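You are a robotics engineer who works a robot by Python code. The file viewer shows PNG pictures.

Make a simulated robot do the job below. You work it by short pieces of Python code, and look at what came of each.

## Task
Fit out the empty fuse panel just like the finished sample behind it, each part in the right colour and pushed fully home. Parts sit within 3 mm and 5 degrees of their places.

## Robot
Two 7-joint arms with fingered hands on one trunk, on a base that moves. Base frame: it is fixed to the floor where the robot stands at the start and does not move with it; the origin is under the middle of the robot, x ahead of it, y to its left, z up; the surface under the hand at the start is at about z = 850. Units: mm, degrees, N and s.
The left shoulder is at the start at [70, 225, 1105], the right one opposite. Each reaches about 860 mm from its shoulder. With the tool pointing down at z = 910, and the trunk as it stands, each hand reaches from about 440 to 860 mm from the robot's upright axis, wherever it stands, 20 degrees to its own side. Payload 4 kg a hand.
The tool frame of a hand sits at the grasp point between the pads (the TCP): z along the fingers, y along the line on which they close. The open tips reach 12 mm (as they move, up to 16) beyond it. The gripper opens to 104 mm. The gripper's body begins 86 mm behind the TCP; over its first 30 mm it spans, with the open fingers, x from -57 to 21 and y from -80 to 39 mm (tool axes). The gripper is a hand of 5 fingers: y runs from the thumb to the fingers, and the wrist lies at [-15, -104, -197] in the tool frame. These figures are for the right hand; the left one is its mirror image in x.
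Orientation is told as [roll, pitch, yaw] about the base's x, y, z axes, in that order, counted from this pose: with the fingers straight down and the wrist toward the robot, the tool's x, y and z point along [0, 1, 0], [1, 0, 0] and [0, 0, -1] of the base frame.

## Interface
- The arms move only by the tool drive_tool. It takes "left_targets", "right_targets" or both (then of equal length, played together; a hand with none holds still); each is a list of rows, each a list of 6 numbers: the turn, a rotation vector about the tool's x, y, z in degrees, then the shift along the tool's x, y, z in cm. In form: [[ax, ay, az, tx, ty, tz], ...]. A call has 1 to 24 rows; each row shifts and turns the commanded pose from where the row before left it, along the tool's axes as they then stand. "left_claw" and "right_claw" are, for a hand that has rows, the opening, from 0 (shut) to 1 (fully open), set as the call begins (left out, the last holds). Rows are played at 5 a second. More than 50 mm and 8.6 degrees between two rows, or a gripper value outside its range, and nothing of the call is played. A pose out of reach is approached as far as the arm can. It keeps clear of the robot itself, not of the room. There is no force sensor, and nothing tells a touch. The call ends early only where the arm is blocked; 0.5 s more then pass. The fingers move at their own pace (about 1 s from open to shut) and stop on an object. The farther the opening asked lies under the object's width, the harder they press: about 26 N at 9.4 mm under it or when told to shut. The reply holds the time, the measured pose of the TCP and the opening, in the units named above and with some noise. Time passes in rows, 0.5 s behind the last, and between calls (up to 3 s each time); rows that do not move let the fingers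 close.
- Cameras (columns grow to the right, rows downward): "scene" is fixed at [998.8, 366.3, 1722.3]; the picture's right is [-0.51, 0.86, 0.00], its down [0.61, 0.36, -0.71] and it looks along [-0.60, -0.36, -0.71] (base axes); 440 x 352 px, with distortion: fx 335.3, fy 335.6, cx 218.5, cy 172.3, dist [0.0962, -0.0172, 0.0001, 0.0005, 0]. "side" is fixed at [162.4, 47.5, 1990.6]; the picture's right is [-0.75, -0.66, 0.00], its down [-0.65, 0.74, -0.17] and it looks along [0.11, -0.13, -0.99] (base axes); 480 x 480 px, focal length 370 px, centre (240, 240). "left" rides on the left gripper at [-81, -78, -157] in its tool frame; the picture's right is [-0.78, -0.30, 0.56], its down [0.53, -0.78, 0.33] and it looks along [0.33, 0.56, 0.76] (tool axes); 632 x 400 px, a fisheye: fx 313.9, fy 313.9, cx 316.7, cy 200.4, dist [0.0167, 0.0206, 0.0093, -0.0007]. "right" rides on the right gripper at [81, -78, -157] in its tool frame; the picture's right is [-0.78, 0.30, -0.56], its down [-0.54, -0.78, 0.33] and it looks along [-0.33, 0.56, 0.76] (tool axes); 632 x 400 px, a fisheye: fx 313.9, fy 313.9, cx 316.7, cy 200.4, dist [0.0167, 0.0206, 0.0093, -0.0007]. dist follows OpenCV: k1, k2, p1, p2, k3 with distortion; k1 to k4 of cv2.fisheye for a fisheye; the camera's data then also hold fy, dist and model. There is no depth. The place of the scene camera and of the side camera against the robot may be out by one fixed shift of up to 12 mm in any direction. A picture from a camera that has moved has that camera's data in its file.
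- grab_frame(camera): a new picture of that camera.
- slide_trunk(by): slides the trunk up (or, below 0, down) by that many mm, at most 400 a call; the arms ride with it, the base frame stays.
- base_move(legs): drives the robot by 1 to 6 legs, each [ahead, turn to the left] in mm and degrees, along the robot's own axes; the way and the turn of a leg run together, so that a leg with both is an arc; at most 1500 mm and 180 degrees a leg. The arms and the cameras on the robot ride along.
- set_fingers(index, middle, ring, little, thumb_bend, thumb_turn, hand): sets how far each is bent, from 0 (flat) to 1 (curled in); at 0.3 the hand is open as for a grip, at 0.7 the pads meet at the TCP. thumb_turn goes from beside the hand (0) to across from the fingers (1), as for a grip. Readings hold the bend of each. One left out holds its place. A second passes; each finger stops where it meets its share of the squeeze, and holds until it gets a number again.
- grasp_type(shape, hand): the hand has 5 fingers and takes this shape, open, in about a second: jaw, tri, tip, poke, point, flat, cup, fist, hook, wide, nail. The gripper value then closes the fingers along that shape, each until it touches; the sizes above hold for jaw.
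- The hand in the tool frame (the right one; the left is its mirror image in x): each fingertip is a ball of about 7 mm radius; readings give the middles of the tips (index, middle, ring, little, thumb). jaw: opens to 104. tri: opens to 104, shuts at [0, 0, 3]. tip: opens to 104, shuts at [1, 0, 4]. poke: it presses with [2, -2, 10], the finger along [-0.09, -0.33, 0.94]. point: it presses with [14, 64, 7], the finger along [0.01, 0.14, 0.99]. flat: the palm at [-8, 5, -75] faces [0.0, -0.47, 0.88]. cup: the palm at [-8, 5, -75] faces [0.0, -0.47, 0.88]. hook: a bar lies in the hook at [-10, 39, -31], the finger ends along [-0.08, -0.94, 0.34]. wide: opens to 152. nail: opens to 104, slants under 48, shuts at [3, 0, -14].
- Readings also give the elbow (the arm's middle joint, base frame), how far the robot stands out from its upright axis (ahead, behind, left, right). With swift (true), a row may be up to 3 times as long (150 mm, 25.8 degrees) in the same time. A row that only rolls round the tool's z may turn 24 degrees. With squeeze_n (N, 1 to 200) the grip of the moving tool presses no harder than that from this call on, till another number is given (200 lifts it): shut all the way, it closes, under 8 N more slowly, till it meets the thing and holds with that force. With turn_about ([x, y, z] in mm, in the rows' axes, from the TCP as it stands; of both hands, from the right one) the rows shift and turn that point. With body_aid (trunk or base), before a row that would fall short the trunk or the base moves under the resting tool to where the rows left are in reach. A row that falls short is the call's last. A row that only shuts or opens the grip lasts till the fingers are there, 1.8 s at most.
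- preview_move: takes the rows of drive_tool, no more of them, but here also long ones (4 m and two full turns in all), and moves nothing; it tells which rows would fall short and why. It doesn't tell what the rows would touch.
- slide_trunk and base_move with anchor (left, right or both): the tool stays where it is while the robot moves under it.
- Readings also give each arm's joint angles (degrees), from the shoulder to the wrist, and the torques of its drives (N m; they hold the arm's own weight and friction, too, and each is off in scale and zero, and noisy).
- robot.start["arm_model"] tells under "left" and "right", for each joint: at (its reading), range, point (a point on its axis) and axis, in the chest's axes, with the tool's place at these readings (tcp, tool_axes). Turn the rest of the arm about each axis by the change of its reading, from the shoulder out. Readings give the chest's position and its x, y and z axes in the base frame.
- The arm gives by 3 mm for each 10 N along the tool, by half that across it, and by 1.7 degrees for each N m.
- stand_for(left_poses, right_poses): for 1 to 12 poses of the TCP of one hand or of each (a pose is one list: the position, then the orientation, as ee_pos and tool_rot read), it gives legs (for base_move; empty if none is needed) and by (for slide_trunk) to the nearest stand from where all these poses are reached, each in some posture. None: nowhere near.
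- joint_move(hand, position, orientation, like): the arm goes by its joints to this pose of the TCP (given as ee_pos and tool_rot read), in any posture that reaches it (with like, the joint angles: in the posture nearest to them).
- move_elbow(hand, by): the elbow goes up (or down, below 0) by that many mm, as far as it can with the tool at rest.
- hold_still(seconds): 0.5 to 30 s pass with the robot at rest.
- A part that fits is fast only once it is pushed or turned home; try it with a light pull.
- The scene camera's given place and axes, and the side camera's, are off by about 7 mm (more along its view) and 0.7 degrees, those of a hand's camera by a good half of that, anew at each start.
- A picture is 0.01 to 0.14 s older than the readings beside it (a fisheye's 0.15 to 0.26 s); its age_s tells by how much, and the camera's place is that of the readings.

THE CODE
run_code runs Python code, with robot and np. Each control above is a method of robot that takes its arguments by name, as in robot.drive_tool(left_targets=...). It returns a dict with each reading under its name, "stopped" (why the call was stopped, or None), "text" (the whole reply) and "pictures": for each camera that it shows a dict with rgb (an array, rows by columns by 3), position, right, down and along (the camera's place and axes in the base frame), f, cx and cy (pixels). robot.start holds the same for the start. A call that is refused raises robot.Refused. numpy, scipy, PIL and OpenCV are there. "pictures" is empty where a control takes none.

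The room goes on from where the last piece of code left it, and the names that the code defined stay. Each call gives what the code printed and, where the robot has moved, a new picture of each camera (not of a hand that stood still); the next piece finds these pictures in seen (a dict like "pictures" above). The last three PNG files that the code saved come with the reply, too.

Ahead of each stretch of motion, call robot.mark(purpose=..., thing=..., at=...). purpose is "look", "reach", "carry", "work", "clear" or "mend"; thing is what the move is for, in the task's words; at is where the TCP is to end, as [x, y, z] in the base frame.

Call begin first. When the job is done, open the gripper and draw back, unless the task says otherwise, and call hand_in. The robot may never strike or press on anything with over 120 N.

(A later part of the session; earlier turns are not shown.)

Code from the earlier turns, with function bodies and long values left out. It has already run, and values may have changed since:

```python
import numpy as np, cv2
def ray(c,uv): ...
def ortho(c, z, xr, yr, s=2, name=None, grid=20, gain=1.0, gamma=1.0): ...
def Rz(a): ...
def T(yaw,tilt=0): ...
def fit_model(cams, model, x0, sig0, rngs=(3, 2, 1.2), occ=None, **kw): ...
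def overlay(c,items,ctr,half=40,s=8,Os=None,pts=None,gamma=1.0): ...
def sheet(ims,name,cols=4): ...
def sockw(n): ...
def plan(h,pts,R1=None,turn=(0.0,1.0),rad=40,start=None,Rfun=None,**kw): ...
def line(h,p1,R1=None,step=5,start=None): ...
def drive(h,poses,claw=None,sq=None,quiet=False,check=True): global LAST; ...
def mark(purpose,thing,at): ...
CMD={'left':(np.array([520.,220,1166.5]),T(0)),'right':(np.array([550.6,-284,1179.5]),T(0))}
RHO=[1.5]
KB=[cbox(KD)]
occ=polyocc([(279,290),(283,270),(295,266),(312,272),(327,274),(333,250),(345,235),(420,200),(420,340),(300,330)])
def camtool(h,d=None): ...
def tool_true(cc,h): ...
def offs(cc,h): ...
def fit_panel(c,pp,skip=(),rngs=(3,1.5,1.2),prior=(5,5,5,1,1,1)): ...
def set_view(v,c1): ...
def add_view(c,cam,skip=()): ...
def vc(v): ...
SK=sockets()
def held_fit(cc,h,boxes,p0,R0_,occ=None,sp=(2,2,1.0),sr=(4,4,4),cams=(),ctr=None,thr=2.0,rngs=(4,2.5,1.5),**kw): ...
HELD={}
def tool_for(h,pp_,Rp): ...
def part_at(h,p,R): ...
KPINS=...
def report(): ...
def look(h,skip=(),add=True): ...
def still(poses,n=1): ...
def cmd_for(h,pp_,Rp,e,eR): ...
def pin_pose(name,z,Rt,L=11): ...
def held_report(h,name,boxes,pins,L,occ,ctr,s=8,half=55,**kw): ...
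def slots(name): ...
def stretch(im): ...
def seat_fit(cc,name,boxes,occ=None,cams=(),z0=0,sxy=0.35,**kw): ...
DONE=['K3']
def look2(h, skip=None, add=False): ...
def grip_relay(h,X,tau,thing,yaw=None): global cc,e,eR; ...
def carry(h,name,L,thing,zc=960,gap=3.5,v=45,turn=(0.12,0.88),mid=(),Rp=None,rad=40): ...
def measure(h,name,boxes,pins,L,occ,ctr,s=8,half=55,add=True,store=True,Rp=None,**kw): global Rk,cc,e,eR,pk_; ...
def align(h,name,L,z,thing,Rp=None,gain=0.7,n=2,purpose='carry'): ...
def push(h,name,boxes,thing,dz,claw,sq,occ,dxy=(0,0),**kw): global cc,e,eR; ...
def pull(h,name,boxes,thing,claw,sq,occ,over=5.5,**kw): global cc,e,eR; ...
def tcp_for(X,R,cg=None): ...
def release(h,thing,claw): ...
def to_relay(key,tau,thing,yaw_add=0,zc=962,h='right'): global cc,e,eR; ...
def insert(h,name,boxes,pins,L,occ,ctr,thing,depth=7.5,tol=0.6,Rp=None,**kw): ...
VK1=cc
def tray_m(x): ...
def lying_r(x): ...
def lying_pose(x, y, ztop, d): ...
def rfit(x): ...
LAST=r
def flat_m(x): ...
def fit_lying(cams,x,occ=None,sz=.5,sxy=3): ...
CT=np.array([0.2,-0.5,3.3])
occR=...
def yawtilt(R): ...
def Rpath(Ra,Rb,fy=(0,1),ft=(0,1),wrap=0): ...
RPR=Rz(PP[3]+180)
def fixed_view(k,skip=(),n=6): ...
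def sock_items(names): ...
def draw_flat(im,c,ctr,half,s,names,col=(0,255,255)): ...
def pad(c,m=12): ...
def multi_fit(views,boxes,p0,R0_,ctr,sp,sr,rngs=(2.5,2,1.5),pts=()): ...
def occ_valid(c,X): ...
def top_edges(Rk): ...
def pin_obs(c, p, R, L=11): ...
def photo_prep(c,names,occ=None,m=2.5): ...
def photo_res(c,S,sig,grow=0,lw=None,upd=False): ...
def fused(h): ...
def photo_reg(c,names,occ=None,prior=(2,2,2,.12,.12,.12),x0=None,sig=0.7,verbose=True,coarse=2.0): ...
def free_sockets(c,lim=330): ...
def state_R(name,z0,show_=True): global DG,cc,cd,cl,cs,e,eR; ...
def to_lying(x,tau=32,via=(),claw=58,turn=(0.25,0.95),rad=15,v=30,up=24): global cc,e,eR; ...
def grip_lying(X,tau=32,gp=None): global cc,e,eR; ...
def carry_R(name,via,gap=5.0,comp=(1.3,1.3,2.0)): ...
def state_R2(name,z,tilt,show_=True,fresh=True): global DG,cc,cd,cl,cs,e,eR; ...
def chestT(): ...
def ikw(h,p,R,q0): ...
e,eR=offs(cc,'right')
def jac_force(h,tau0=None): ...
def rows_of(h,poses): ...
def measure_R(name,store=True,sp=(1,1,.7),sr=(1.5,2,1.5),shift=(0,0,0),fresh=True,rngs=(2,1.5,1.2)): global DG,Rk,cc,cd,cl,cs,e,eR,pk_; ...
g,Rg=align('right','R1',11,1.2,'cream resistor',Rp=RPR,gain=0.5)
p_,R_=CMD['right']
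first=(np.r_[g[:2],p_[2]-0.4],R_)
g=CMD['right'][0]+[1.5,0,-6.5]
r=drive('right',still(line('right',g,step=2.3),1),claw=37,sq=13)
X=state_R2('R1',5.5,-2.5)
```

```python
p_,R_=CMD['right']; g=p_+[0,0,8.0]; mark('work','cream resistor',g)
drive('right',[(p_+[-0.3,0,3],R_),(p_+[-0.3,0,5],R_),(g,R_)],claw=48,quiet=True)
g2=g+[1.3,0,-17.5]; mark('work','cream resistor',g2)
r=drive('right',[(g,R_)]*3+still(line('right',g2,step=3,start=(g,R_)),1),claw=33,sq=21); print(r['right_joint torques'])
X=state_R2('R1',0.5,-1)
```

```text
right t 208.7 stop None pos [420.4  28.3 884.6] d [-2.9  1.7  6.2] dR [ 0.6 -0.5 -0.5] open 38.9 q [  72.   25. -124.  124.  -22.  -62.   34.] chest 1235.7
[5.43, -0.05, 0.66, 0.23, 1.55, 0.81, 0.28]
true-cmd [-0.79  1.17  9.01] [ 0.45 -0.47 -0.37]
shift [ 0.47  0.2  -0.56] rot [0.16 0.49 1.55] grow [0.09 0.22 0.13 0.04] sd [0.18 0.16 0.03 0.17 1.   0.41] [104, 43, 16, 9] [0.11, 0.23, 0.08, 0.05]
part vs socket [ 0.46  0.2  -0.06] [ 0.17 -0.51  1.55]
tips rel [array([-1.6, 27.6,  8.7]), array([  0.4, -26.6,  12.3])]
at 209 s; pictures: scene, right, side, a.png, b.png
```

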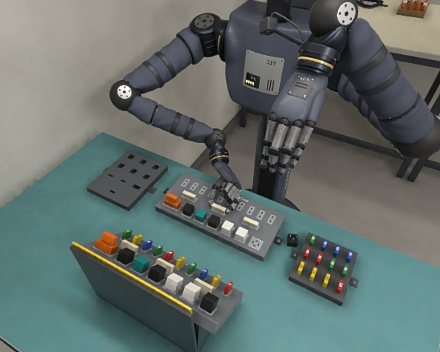

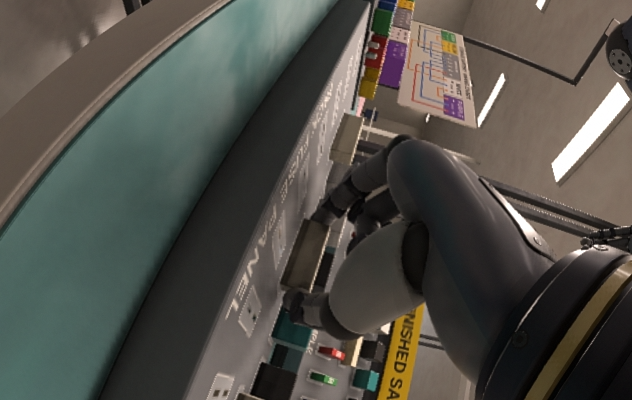

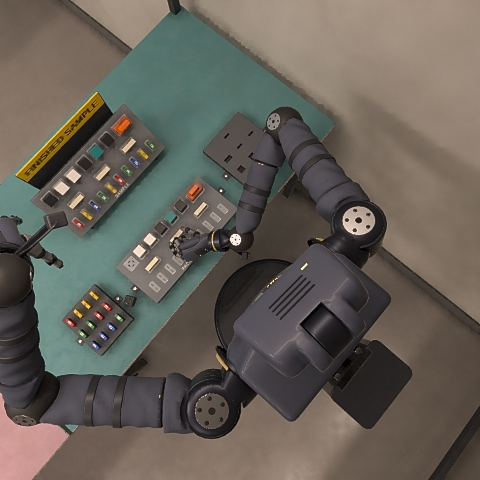

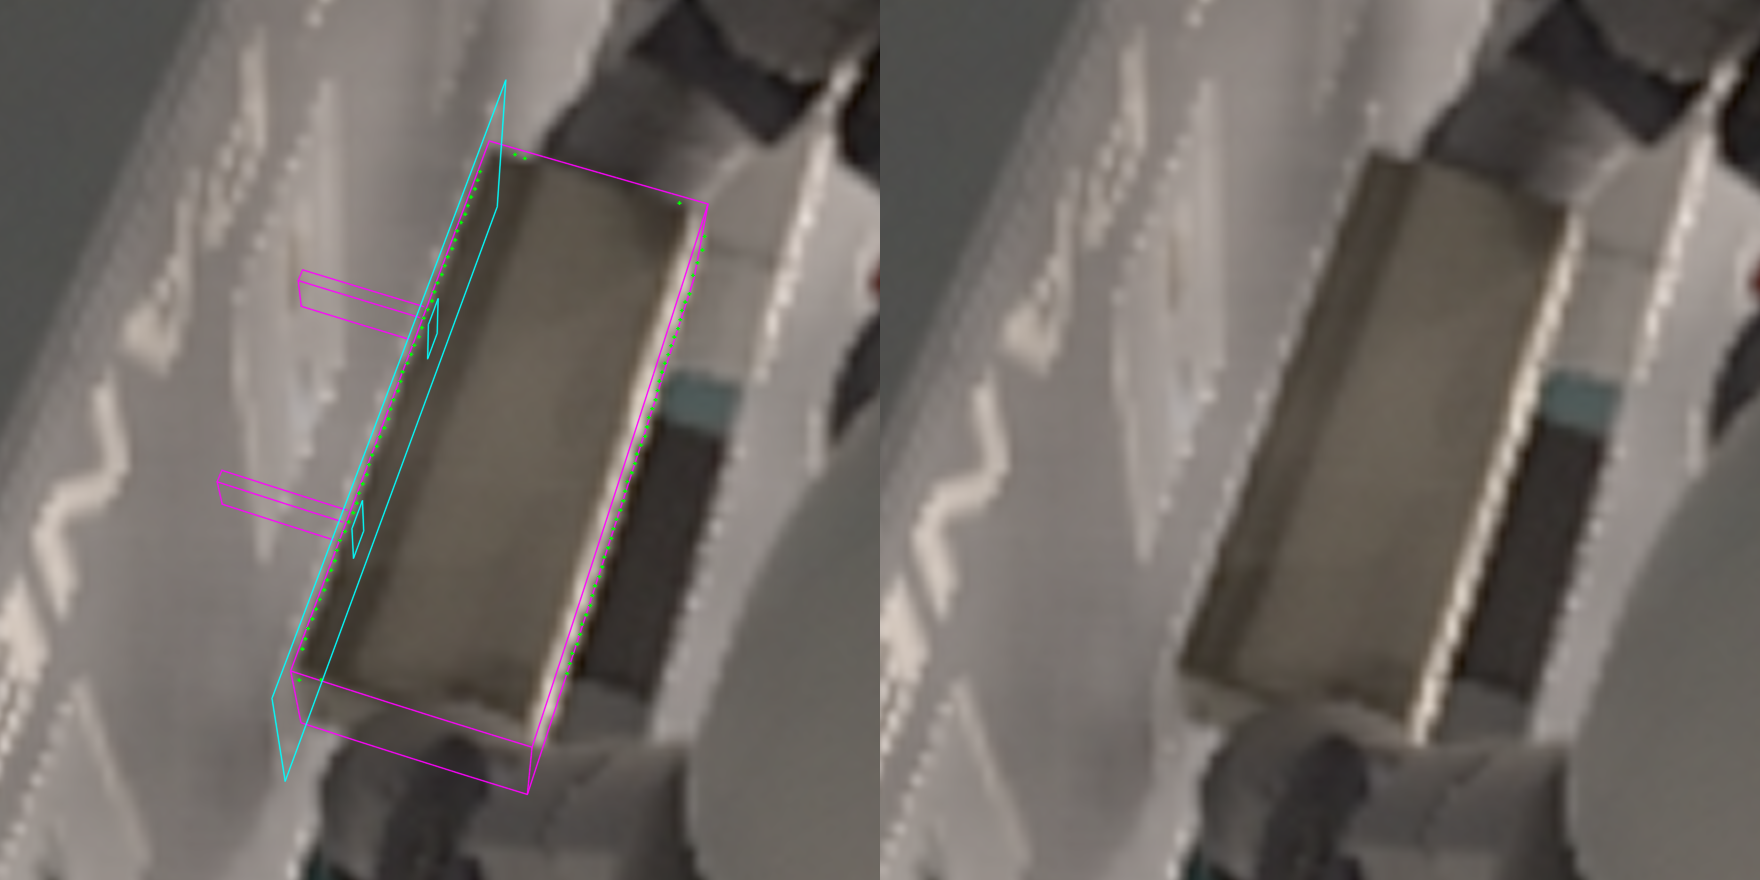

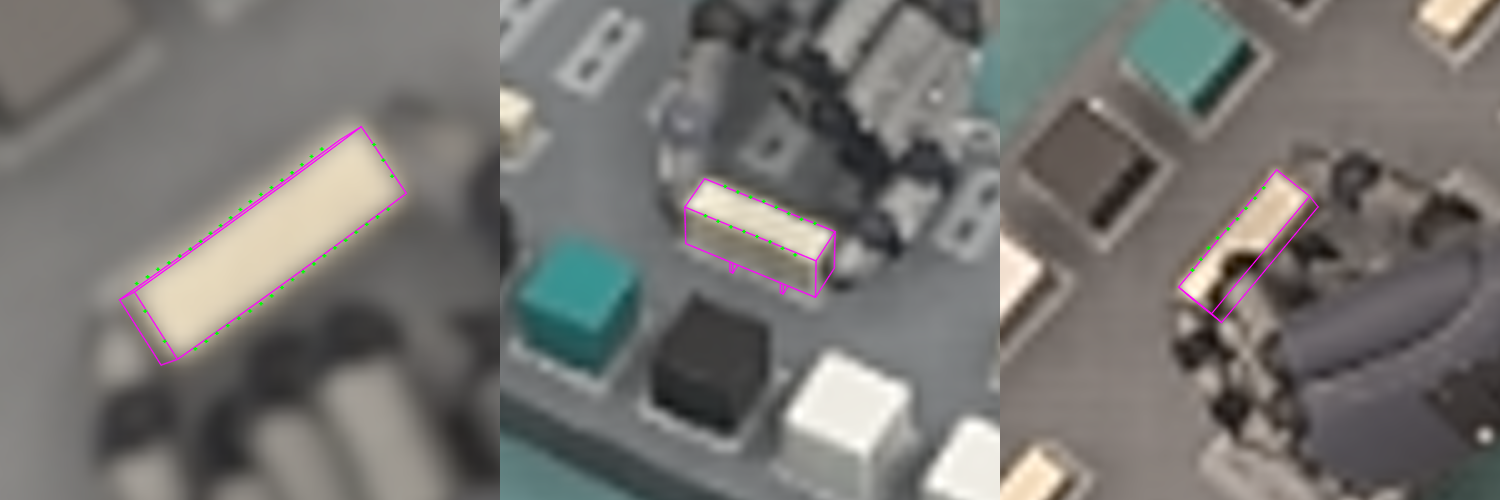

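```python
g=CMD['right'][0]+[-1.6,0,e[2]-1.5+6.0]; mark('work','cream resistor',g)
r=drive('right',still(line('right',g,step=4.6),1),claw=38,sq=9); print(r['right_joint torques'])
X=state_R2('R1',0.2,0)
```

```text
right t 210.6 stop None pos [422.8  27.3 892.5] d [1.1 0.7 0.6] dR [-0.1  0.1 -0.3] open 40.4 q [  74.   25. -124.  125.  -20.  -63.   34.] chest 1234.6
[13.22, 0.36, 6.55, 3.35, -1.81, -0.57, -0.16]
true-cmd [1.83 0.64 0.35] [-0.02  0.23 -0.24]
shift [ 0.36  0.11 -0.29] rot [ 0.15 -1.02  1.56] grow [-0.    0.16  0.1  -0.01] sd [0.18 0.13 0.03 0.18 1.01 0.4 ] [116, 44, 16, 9] [0.08, 0.16, 0.05, 0.35]
part vs socket [ 0.35  0.11 -0.09] [ 0.15 -1.02  1.56]
tips rel [array([-1.5, 27.6, 11.3]), array([ -0.5, -28.3,  12.5])]
at 211 s; pictures: scene, right, side, a.png, b.png
```

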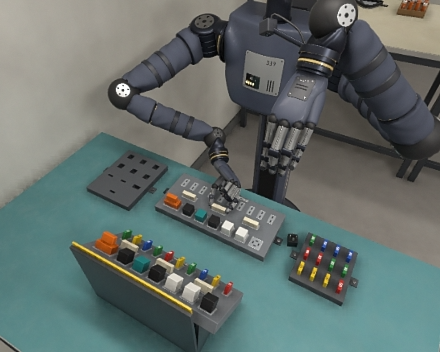

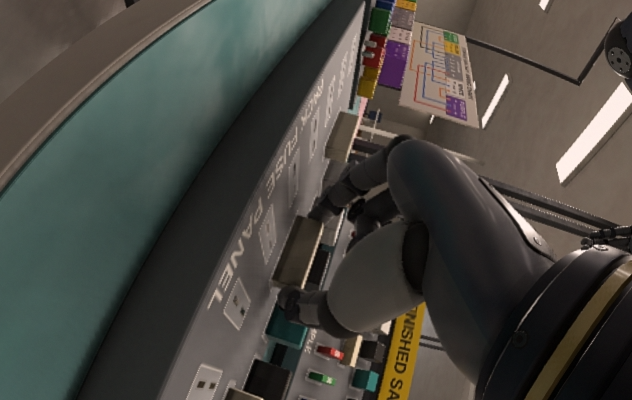

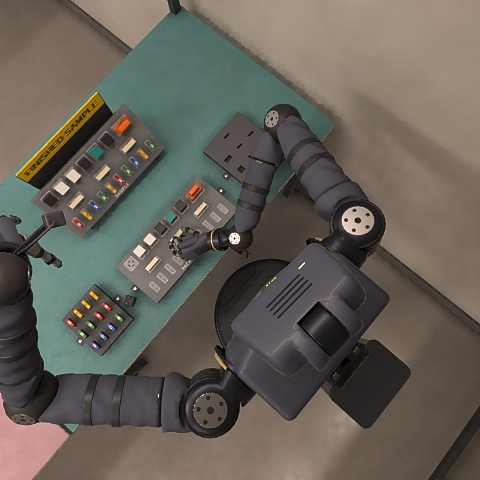

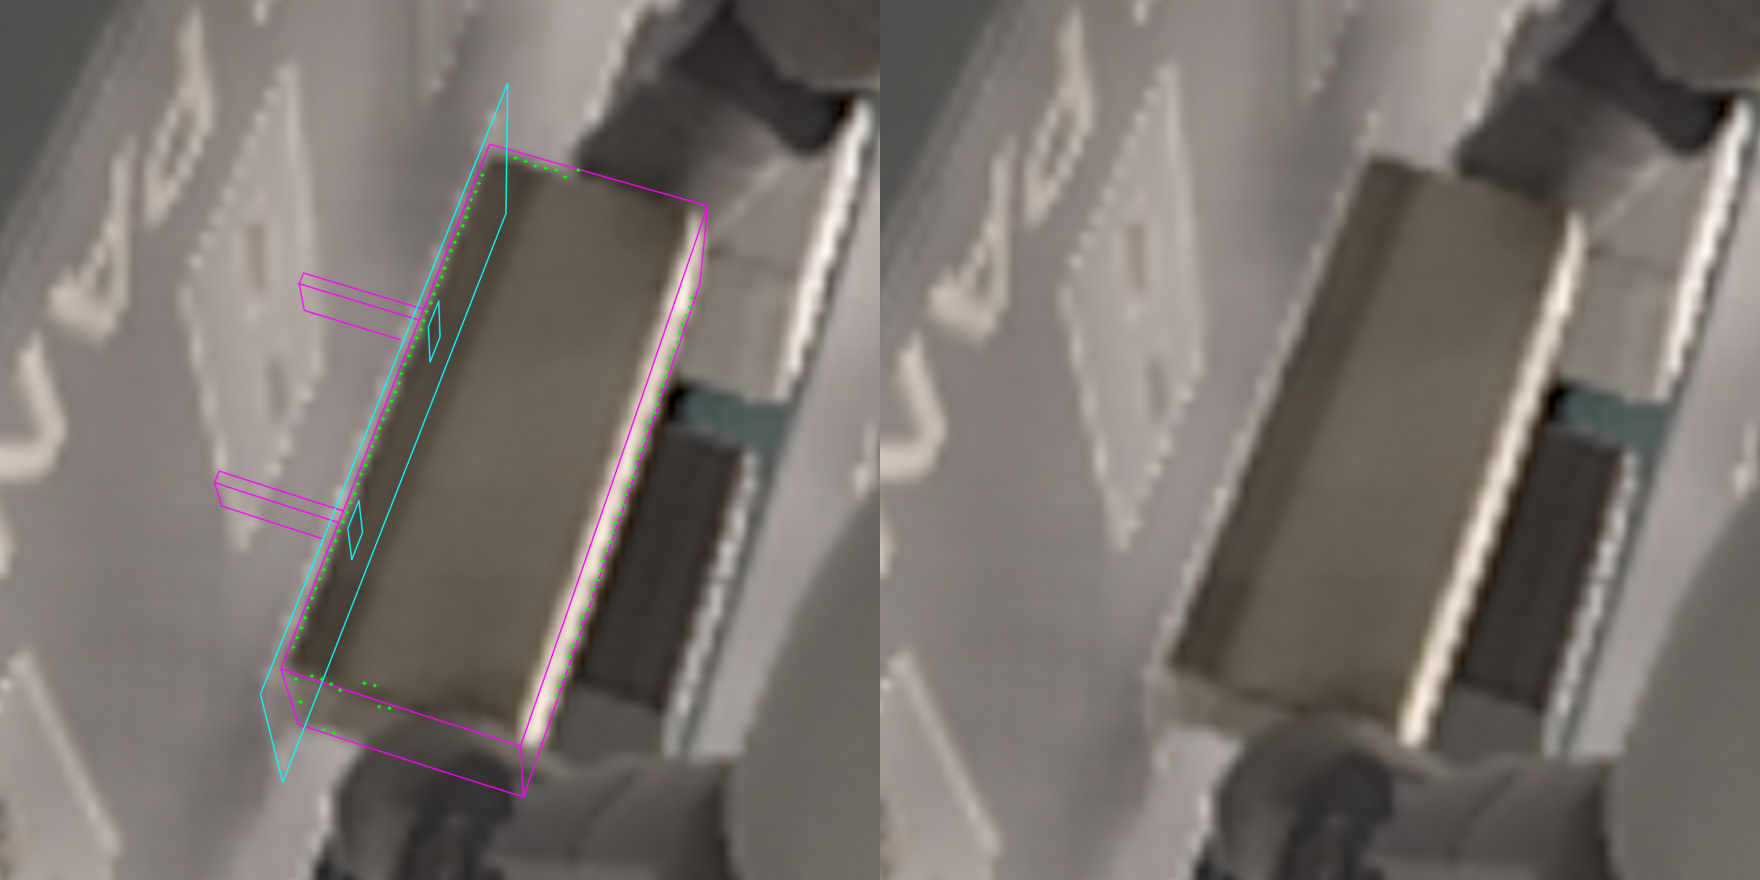

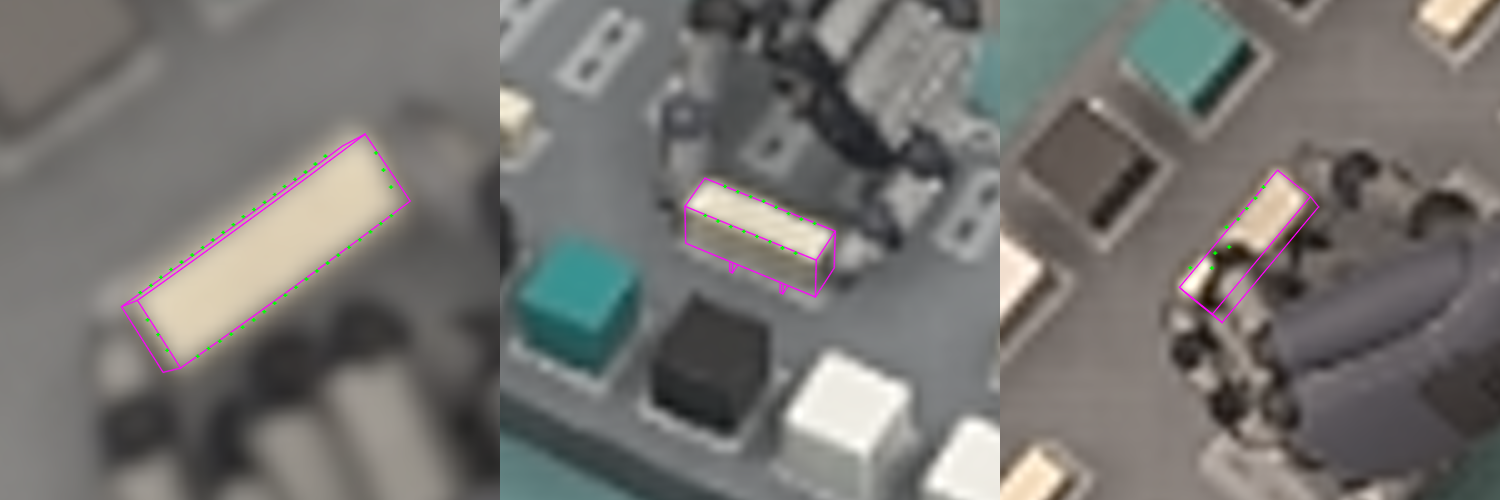

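```python
DONE.append('R1')
cl=fixed_view('left',(),6); cs=fixed_view('scene'); cd=fixed_view('side')
ortho(cl,878,(280,580),(120,480),s=3,gamma=0.7,name='a.png')
ortho(cd,878,(280,580),(120,480),s=3,gamma=0.7,name='b.png')
sheet([overlay(c_,[],[397,256,870],40,11,gamma=0.55) for c_ in (cl,cs,cd,VK1)],'c.png',2)
print(VK1['position'], cl['position'])
print({k:np.round(sockw(k),1) for k in SK})
```

```text
[ 393.39208227  236.75271898 1038.44840288] [ 438.45876536  136.89678782 1453.40352527]
{'F0': array([374.5, 182.7, 877.8]), 'F1': array([375.4, 147.7, 877.8]), 'F2': array([376.2, 112.7, 877.8]), 'F3': array([377. ,  77.7, 877.8]), 'F4': array([377.8,  42.7, 877.8]), 'F5': array([378.6,   7.7, 877.8]), 'F6': array([379.4, -27.3, 877.8]), 'F7': array([380.2, -62.3, 877.8]), 'F8': array([381.1, -97.3, 877.8]), 'F9': array([ 381.9, -132.2,  877.8]), 'R0': array([423.8, 136.4, 877.8]), 'R1': array([426.3,  26.4, 877.8]), 'R2': array([428.9, -83.5, 877.8]), 'K0': array([475.8, 178.6, 877.8]), 'K1': array([476.9, 132.6, 877.8]), 'K2': array([477.9,  86.7, 877.8]), 'K3': array([479. ,  40.7, 877.8]), 'K4': array([480.1,  -5.3, 877.8]), 'K5': array([481.2, -51.3, 877.8]), 'P': array([ 479.5, -112.4,  877.8])}
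at 211 s; pictures: a.png, b.png, c.png
```

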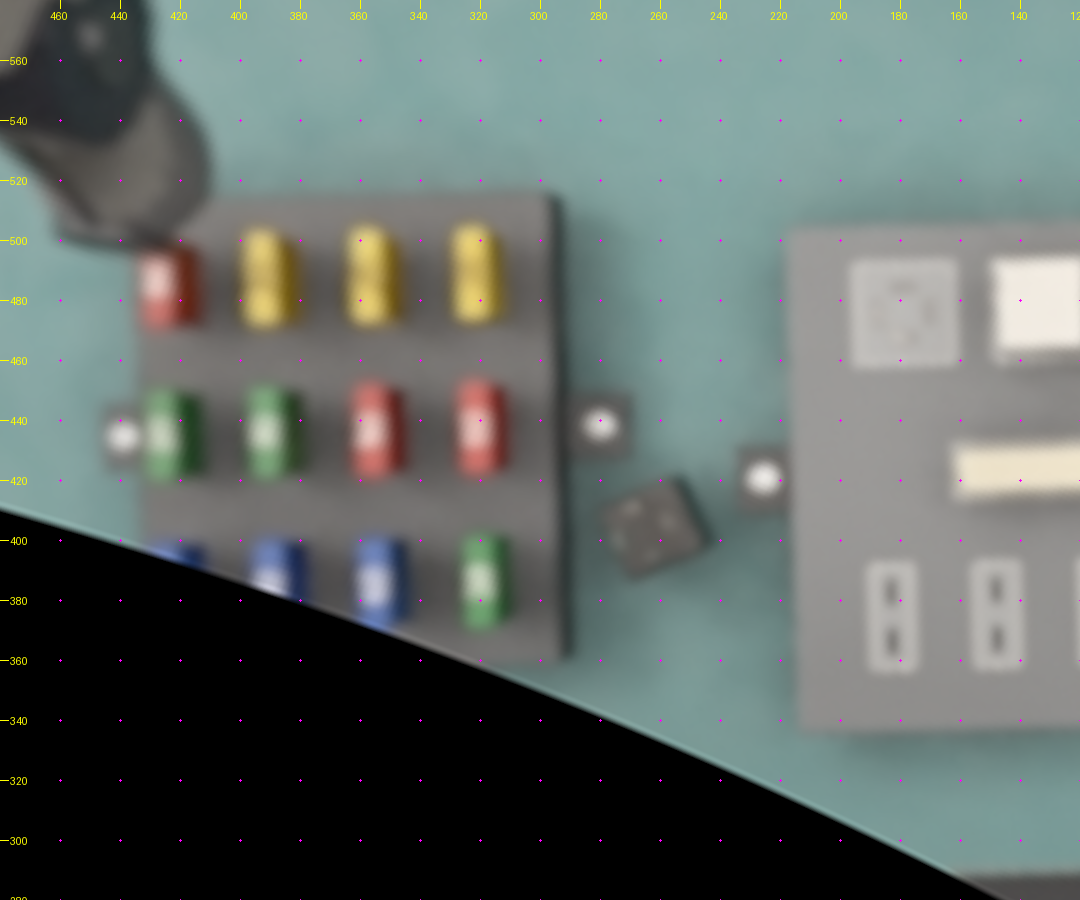

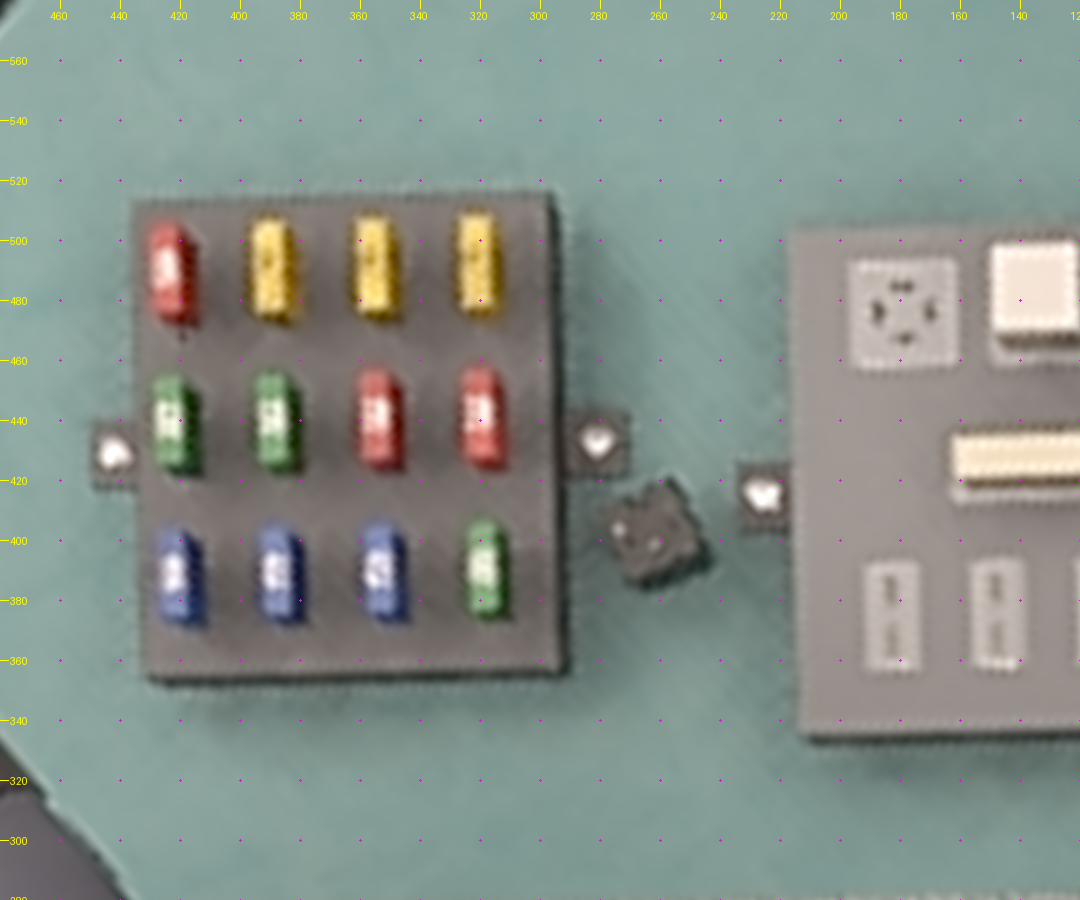

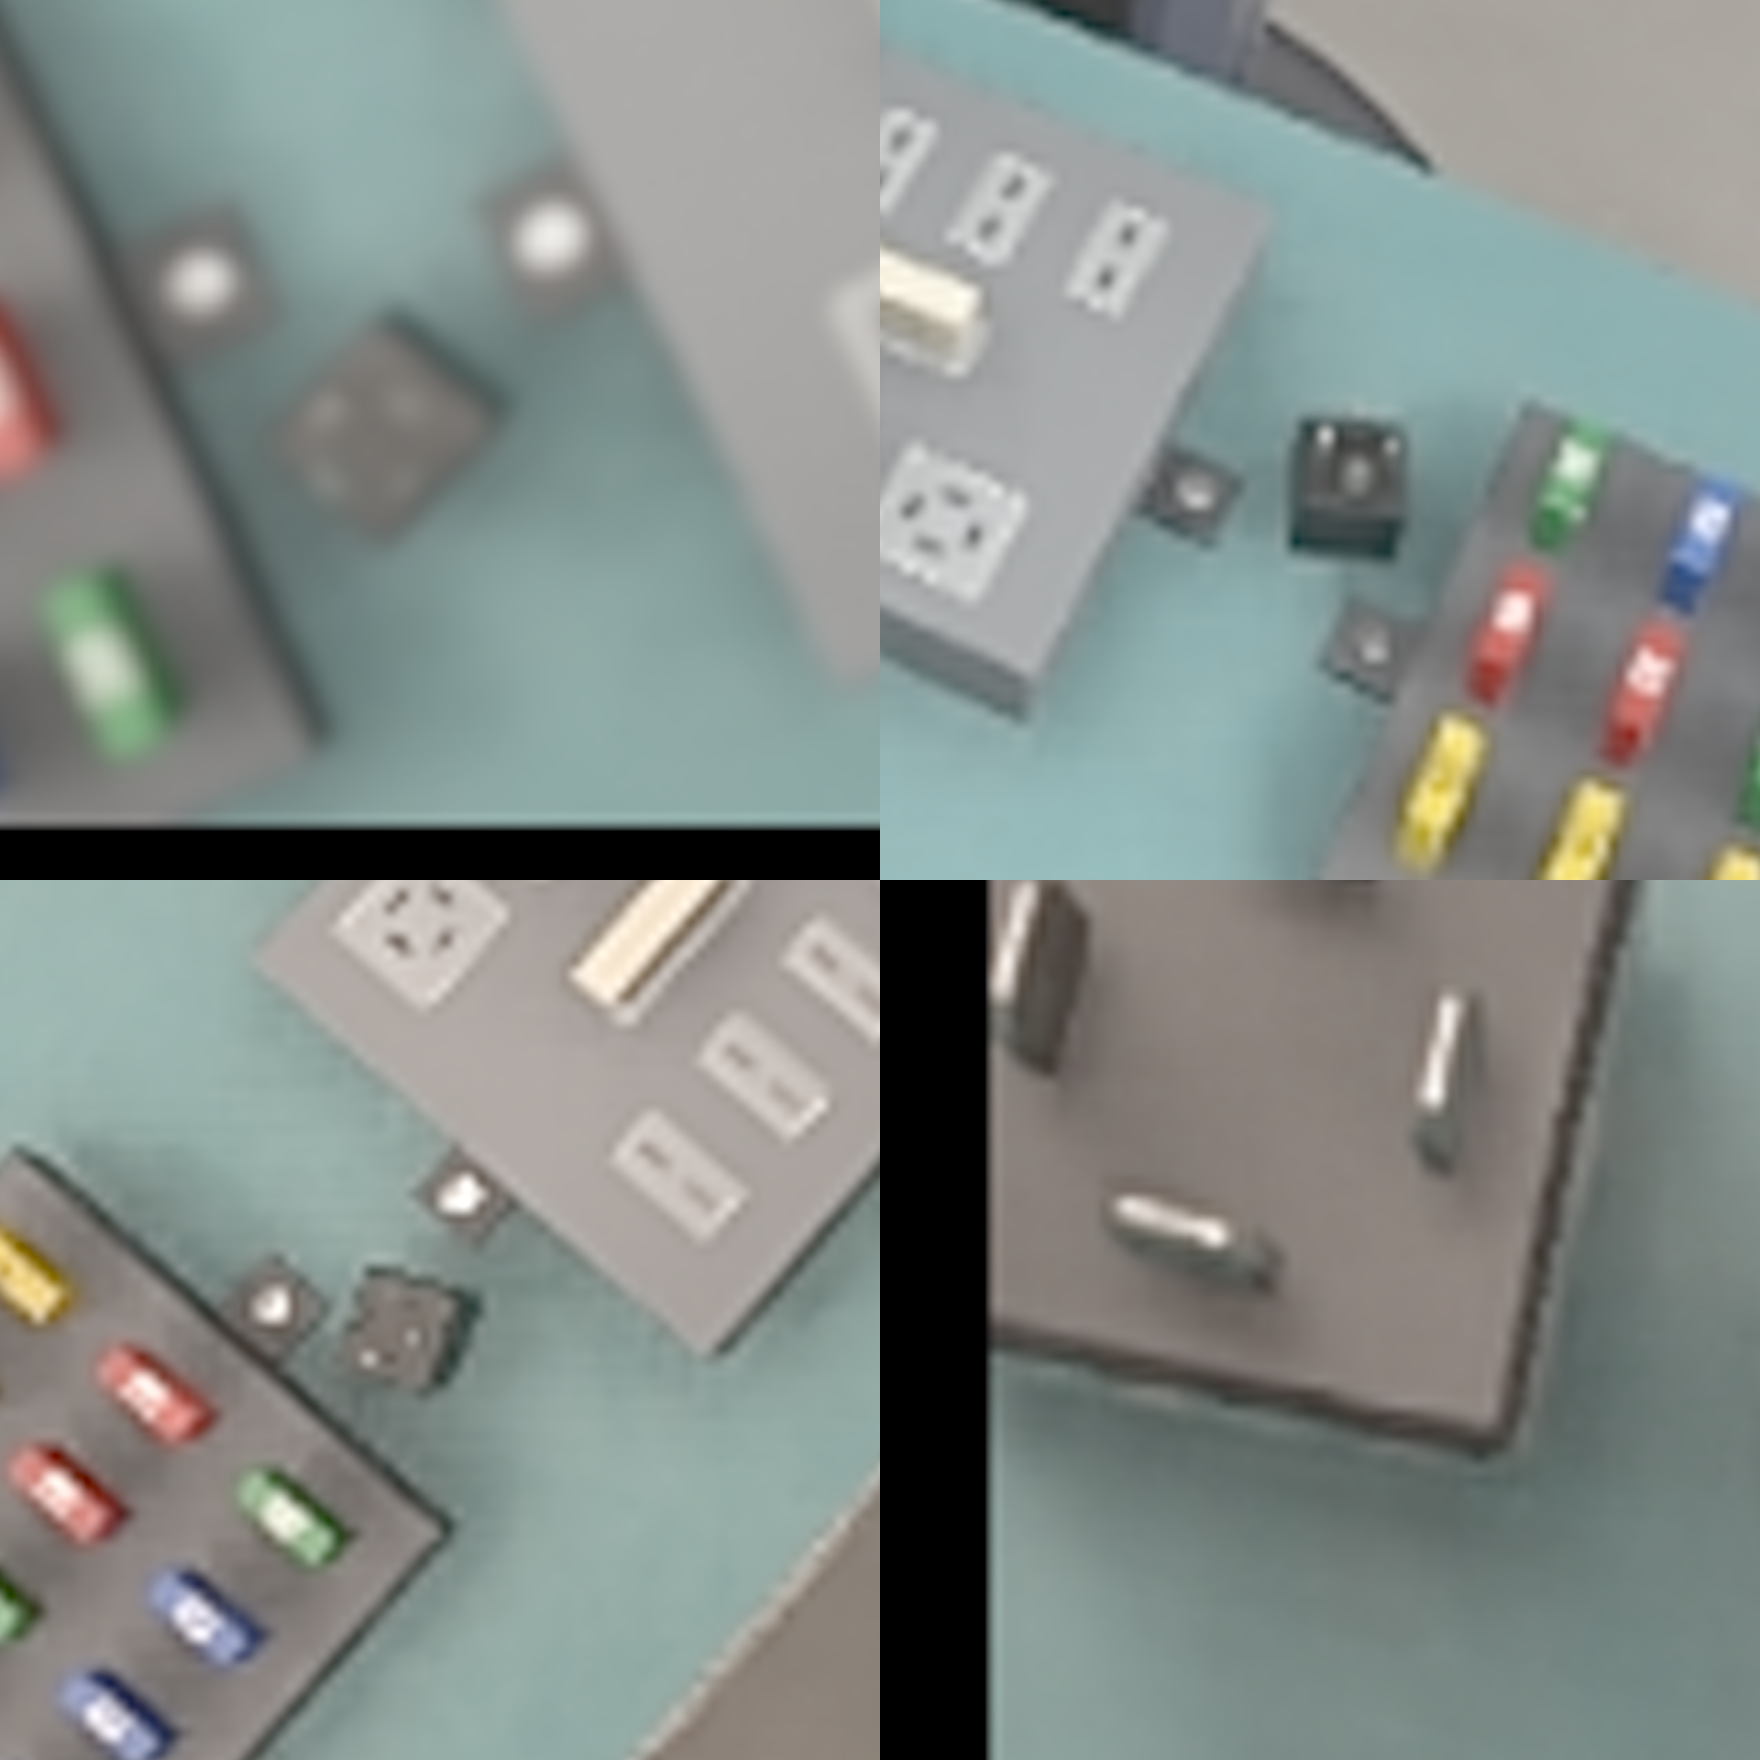

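```python
RHO[0]=1.8
RXF=np.diag([1.,-1,-1])
def kflip(x): return KB+KPINS,np.array(x[:3]),Rz(x[3])@RXF
XK,sd,Os,rr=fit_model([VK1,cs,cd],lambda x:(KB,np.array(x[:3]),Rz(x[3])@RXF),[403.5,262,878.5,27],[3,3,.4,10],rngs=(5,3,2,1.2)); print(np.round(XK,1),np.round(sd,2),rr,[len(o) for o in Os])
sheet([overlay(VK1,[kflip(XK)],XK[:3],70,6,Os[0],gamma=.7),overlay(cs,[kflip(XK)],XK[:3],21,20,Os[1],gamma=.6)],'a.png')
ct=camtool('right')
for uv in [(350,241),(372,200),(362,218)]:
    d=ray(ct,np.array(uv,float)); d=d[1] if isinstance(d,tuple) else d
    t=(-10-ct['position'][0])/d[0]; print(uv,np.round(ct['position']+t*d,1))
q=LAST['right_joint angles']
for nm,X,yaw,tau in [('hover',[403,262,900],27,22),('pick',[403,262,867],27,22),('mid',[385,215,940],59,-18),('set',[368,165,892],91,-58),('roll',[368,165,892],91,-10),('regrip',[368,165,892],91,36),('set2',[368,165,902],91,-54),('re',[368,165,905],91,-8),('mid',[420,170,950],45,-8),('K0',[476,179,894],1.2,-8)]:
    R_=T(yaw,tau); s=ikw('right',tcp_for(X,R_,CT),R_,q); q=s[0]; print(nm,s)
```

```text
[403.5 264.9 878.6  24.1] [0.07 0.06 0.33 0.27] 0.07907739253784979 [71, 19, 15]
(350, 241) [-10.    7.3 -25.6]
(372, 200) [-10.   32.6 -36.2]
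(362, 218) [-10.   21.4 -31. ]
hover (array([ 56.,  -6., -85.,  90.,  28., -64.,  77.]), 0.0, 17.4, array([ 342., -174., 1053.]))
pick (array([ 51.,  -6., -85.,  86.,  25., -61.,  74.]), 0.0, 17.4, array([ 326., -174., 1031.]))
mid (array([ 70., -10., -93.,  99.,  32., -81.,  46.]), 0.0, 13.0, array([ 373., -149., 1125.]))
set (array([ 30.,   7., -88., 113., -23., -66., -10.]), 0.0, 29.7, array([ 235., -245.,  948.]))
roll (array([ 51.,   6., -79., 104.,  46., -66.,  -4.]), 0.0, 29.4, array([ 331., -243., 1031.]))
regrip (array([ 56.,   0., -75.,  69., 100., -71., -23.]), 0.0, 23.2, array([ 349., -208., 1056.]))
set2 (array([ 32.,   6., -87., 115., -16., -69., -11.]), 0.0, 29.0, array([ 245., -241.,  954.]))
re (array([ 54.,   6., -79., 104.,  50., -66.,  -3.]), 0.0, 29.5, array([ 342., -244., 1045.]))
mid (array([ 74.,  -1., -92., 102.,  39., -79.,  58.]), 0.0, 22.1, array([ 389., -201., 1146.]))
K0 (array([ 72., -16., -97.,  75.,  37., -92.,  90.]), 0.0, 7.5, array([ 367., -118., 1135.]))
at 211 s; pictures: a.png
```

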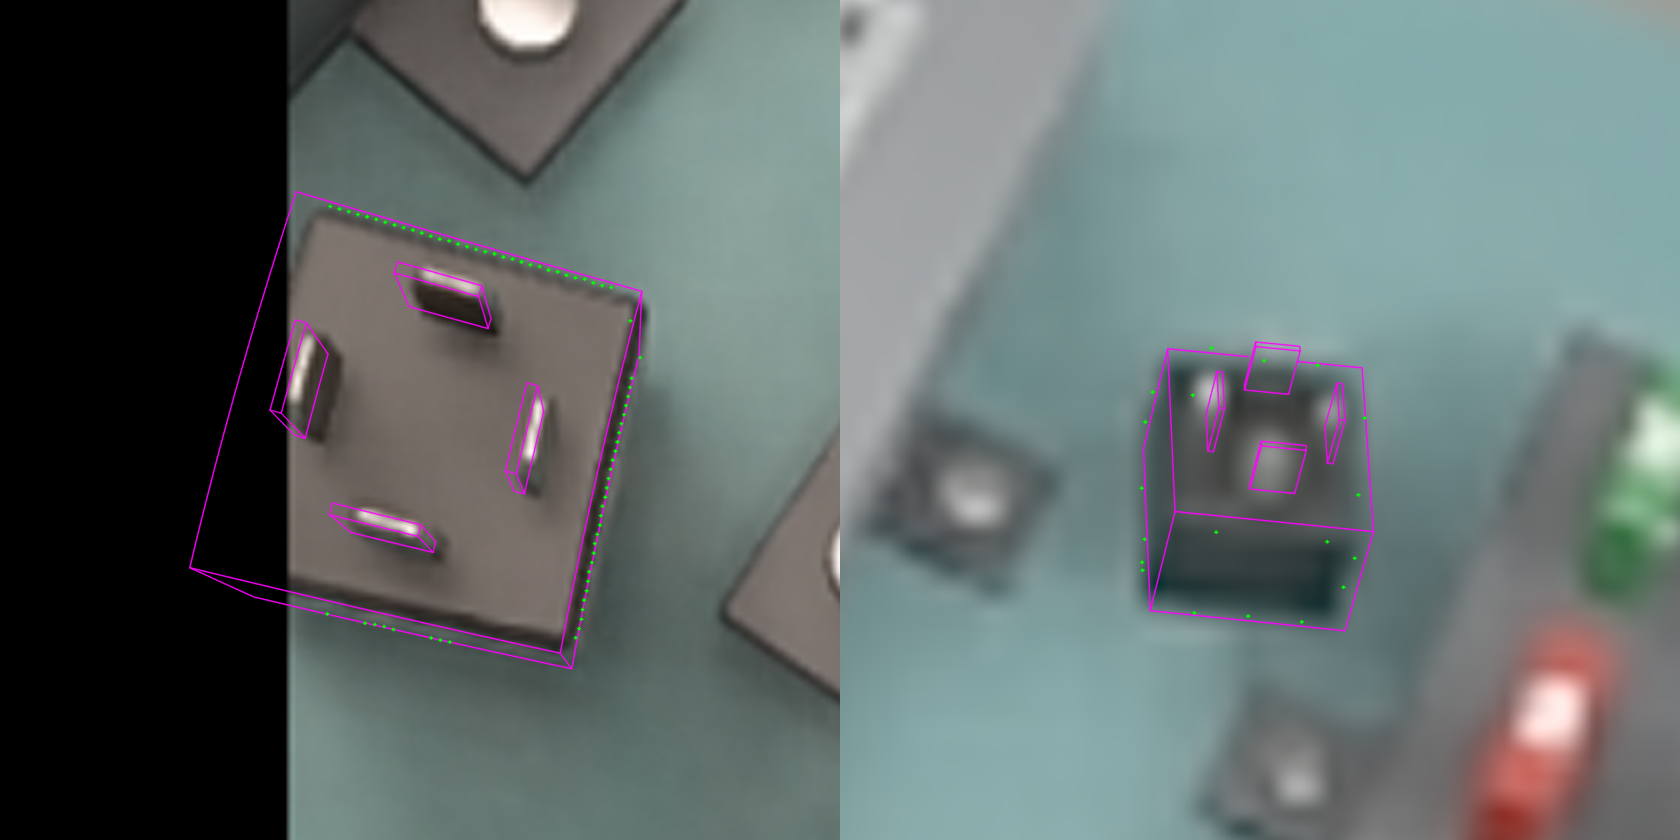

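```python
p,R=CMD['right']; p=p+[0,0,-1.5]
mark('clear','cream resistor',p+[0,0,50])
drive('right',[(p,R)]*2,claw=56,quiet=True)
T1=22
Rg=T(XK[3],T1); hv=tcp_for([XK[0],XK[1],867.3],Rg,CT)+[-1,-1,36]
mark('mend','black relay',hv)
ps=still(plan('right',[[p[0]-3,p[1]+3,950],[hv[0],hv[1]-8,950],hv],Rg,turn=(0.1,0.93),Rfun=Rpath(R,Rg),rad=(30,30),v=42,w=8.3,v1=5),2); print(len(ps))
r=drive('right',ps); print(r['right_elbow'])
cc=look2('right'); e,eR=offs(cc,'right')
X,sd,Os,rr=fit_model([cc],lambda x:(KB,np.array(x[:3]),Rz(x[3])@RXF),XK,[3,3,.3,10],occ=occR,rngs=(5,3,2,1.2)); print(np.round(X,1),np.round(sd,2),rr,len(Os[0]))
sheet([overlay(cc,[kflip(X)],X[:3],70,6,Os[0],gamma=.7)],'a.png')
```

```text
18
right t 215.9 stop None pos [404.  263.9 907.2] d [0.5 1.1 0.9] dR [ 0.  -0.3 -0.1] open 56.3 q [ 60.  -6. -89.  90.  29. -65.  85.] chest 1235.9
[351.1, -170.6, 1074.2]
true-cmd [0.89 0.19 1.  ] [ 0.01 -0.33 -0.03]
[403.3 263.2 878.5  24.5] [0.16 0.09 0.29 0.47] 0.23053169464937898 65
at 216 s; pictures: scene, right, side, a.png
```

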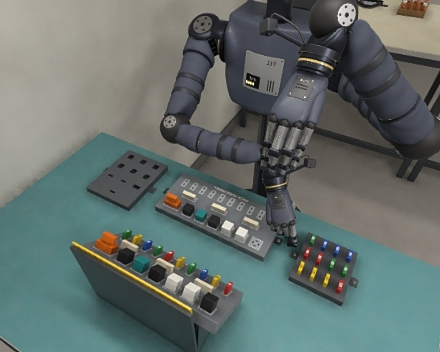

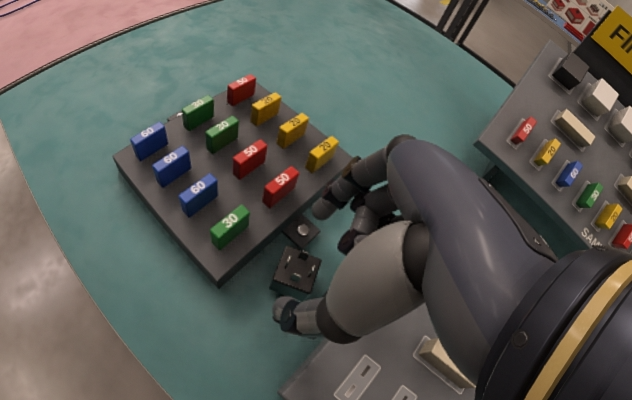

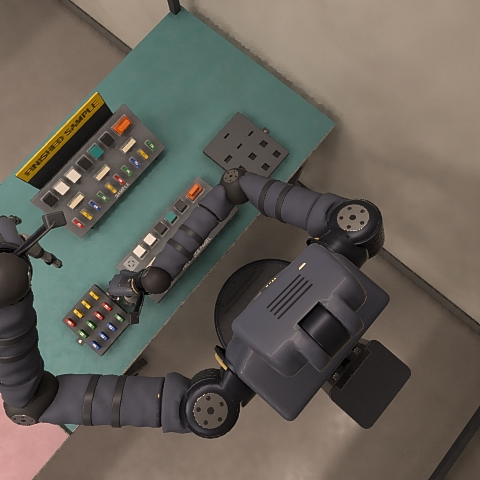

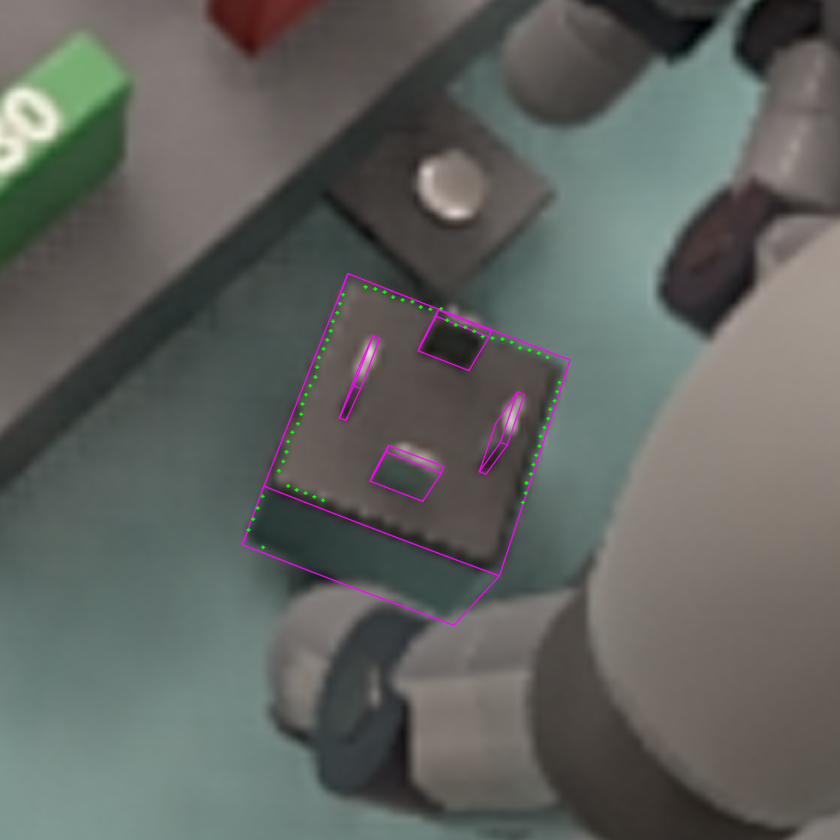

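```python
VF1=cc; XK=X
Rg=T(XK[3],T1); g=tcp_for([XK[0]+0.2,XK[1],867.0],Rg,CT)-e; mark('mend','black relay',g)
r=drive('right',still(plan('right',[g+[0,0,18],g],eR.T@Rg,rad=8,v=12,v0=7,v1=4,acc=4),2),claw=40)
cc=look2('right'); e,eR=offs(cc,'right'); VF2=cc
kf=lambda x:(KB,np.array(x[:3]),Rz(x[3])@RXF)
X,sd,Os,rr=fit_model([cc],kf,XK,[1,1,.3,3],occ=occR,rngs=(3,2,1.2)); print(np.round(X,1),np.round(sd,2),rr,len(Os[0]))
p,R=tool_true(cc,'right'); _,pp_,Rp=kf(X)
print('tips in part',[np.round(Rp.T@(p+R@np.array(t)-pp_),1) for t in (r['right_fingertips'][0],r['right_fingertips'][4])])
sheet([overlay(cc,[kflip(X)],X[:3],70,6,Os[0],gamma=.7)],'a.png')
```

```text
right t 217.4 stop None pos [404.3 263.  869.9] d [0.7 1.1 0.9] dR [ 0.1 -0.1 -0.1] open 39.2 q [ 58.  -6. -92.  86.  27. -60.  85.] chest 1233.8
true-cmd [1.22 0.61 1.22] [ 0.03 -0.17 -0.05]
[403.8 263.1 878.1  25. ] [0.14 0.08 0.27 0.43] 0.2882787020301841 108
tips in part [array([27.5, -0.2, 11.9]), array([-27.1,  -0.1,  10.9])]
at 217 s; pictures: scene, right, side, a.png
```

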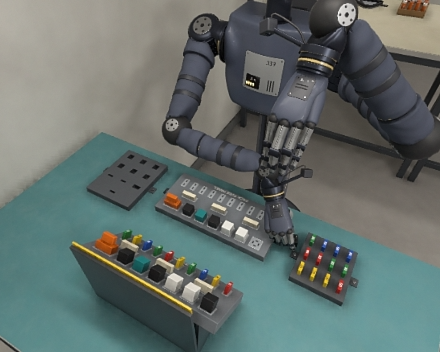

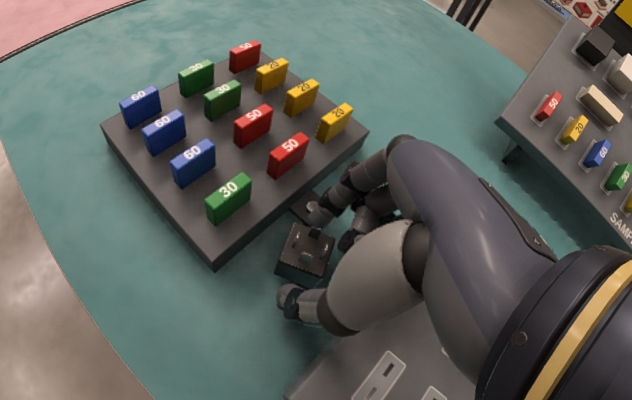

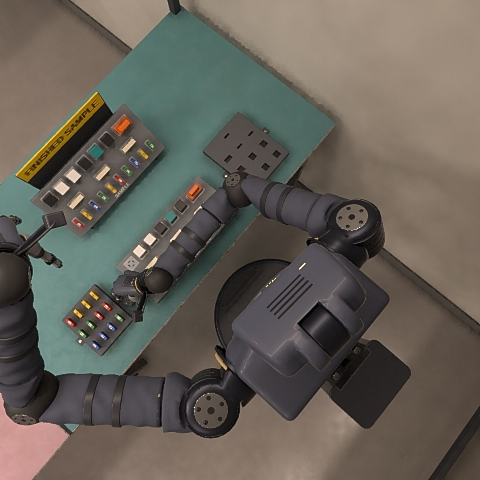

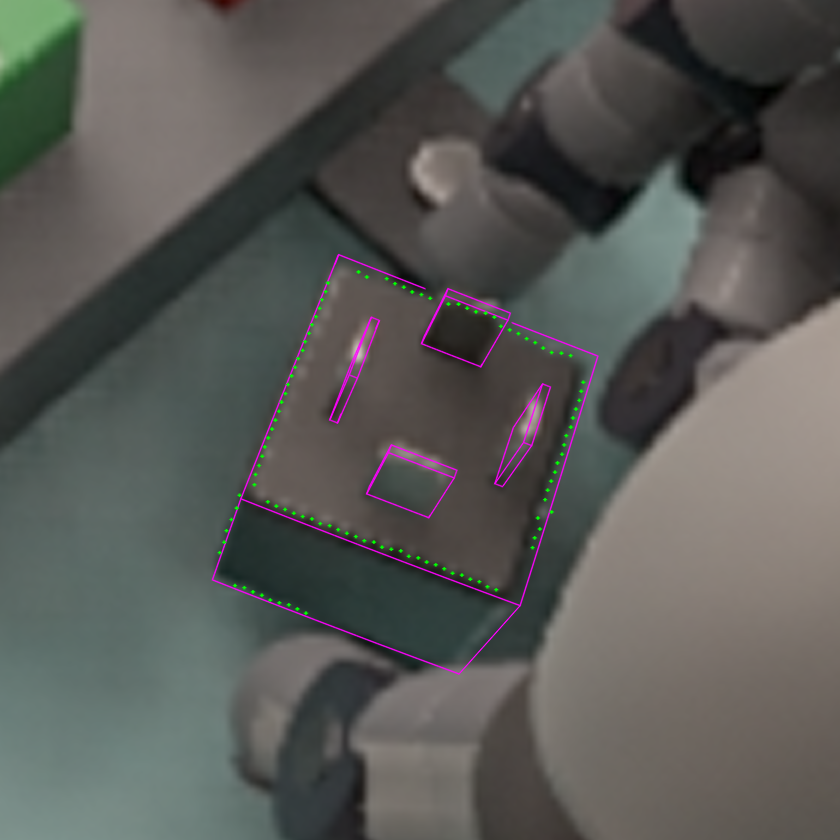

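```python
XK=X
r=drive('right',[CMD['right']]*4,claw=20.5,sq=8); print(r['right_fingertips'])
cc=look2('right'); e,eR=offs(cc,'right')
X,sd,Os,rr=fit_model([cc],kf,XK,[1,1,.3,3],occ=occ,rngs=(3,2,1.2)); print(np.round(X,1),np.round(sd,2),rr,len(Os[0]))
p,R=tool_true(cc,'right'); _,pp_,Rp=kf(X)
print('tips in part',[np.round(Rp.T@(p+R@np.array(t)-pp_),1) for t in (r['right_fingertips'][0],r['right_fingertips'][4])])
HELD['right']=(R.T@(pp_-p),R.T@Rp)
sheet([overlay(cc,[kflip(X)],X[:3],70,6,Os[0],gamma=.7)],'a.png')
```

```text
right t 219.3 stop None pos [404.3 263.  869.9] d [0.7 1.1 0.9] dR [ 0.1 -0.1 -0.1] open 25.1 q [ 58.  -6. -92.  86.  27. -60.  85.] chest 1233.8
[[0.5, 18.4, 4.6], [-8.4, -4.3, -57.7], [-25.7, -7.2, -63.8], [-36.2, -6.6, -69.7], [0.2, -18.8, 2.8]]
true-cmd [0.92 1.07 1.  ] [ 0.07 -0.15 -0.05]
[403.8 262.6 878.   24.7] [0.15 0.08 0.27 0.35] 0.22179205600645416 63
tips in part [array([19.2, -2.1, 12.2]), array([-17.9,  -1.3,  10.5])]
at 219 s; pictures: scene, right, side, a.png
```

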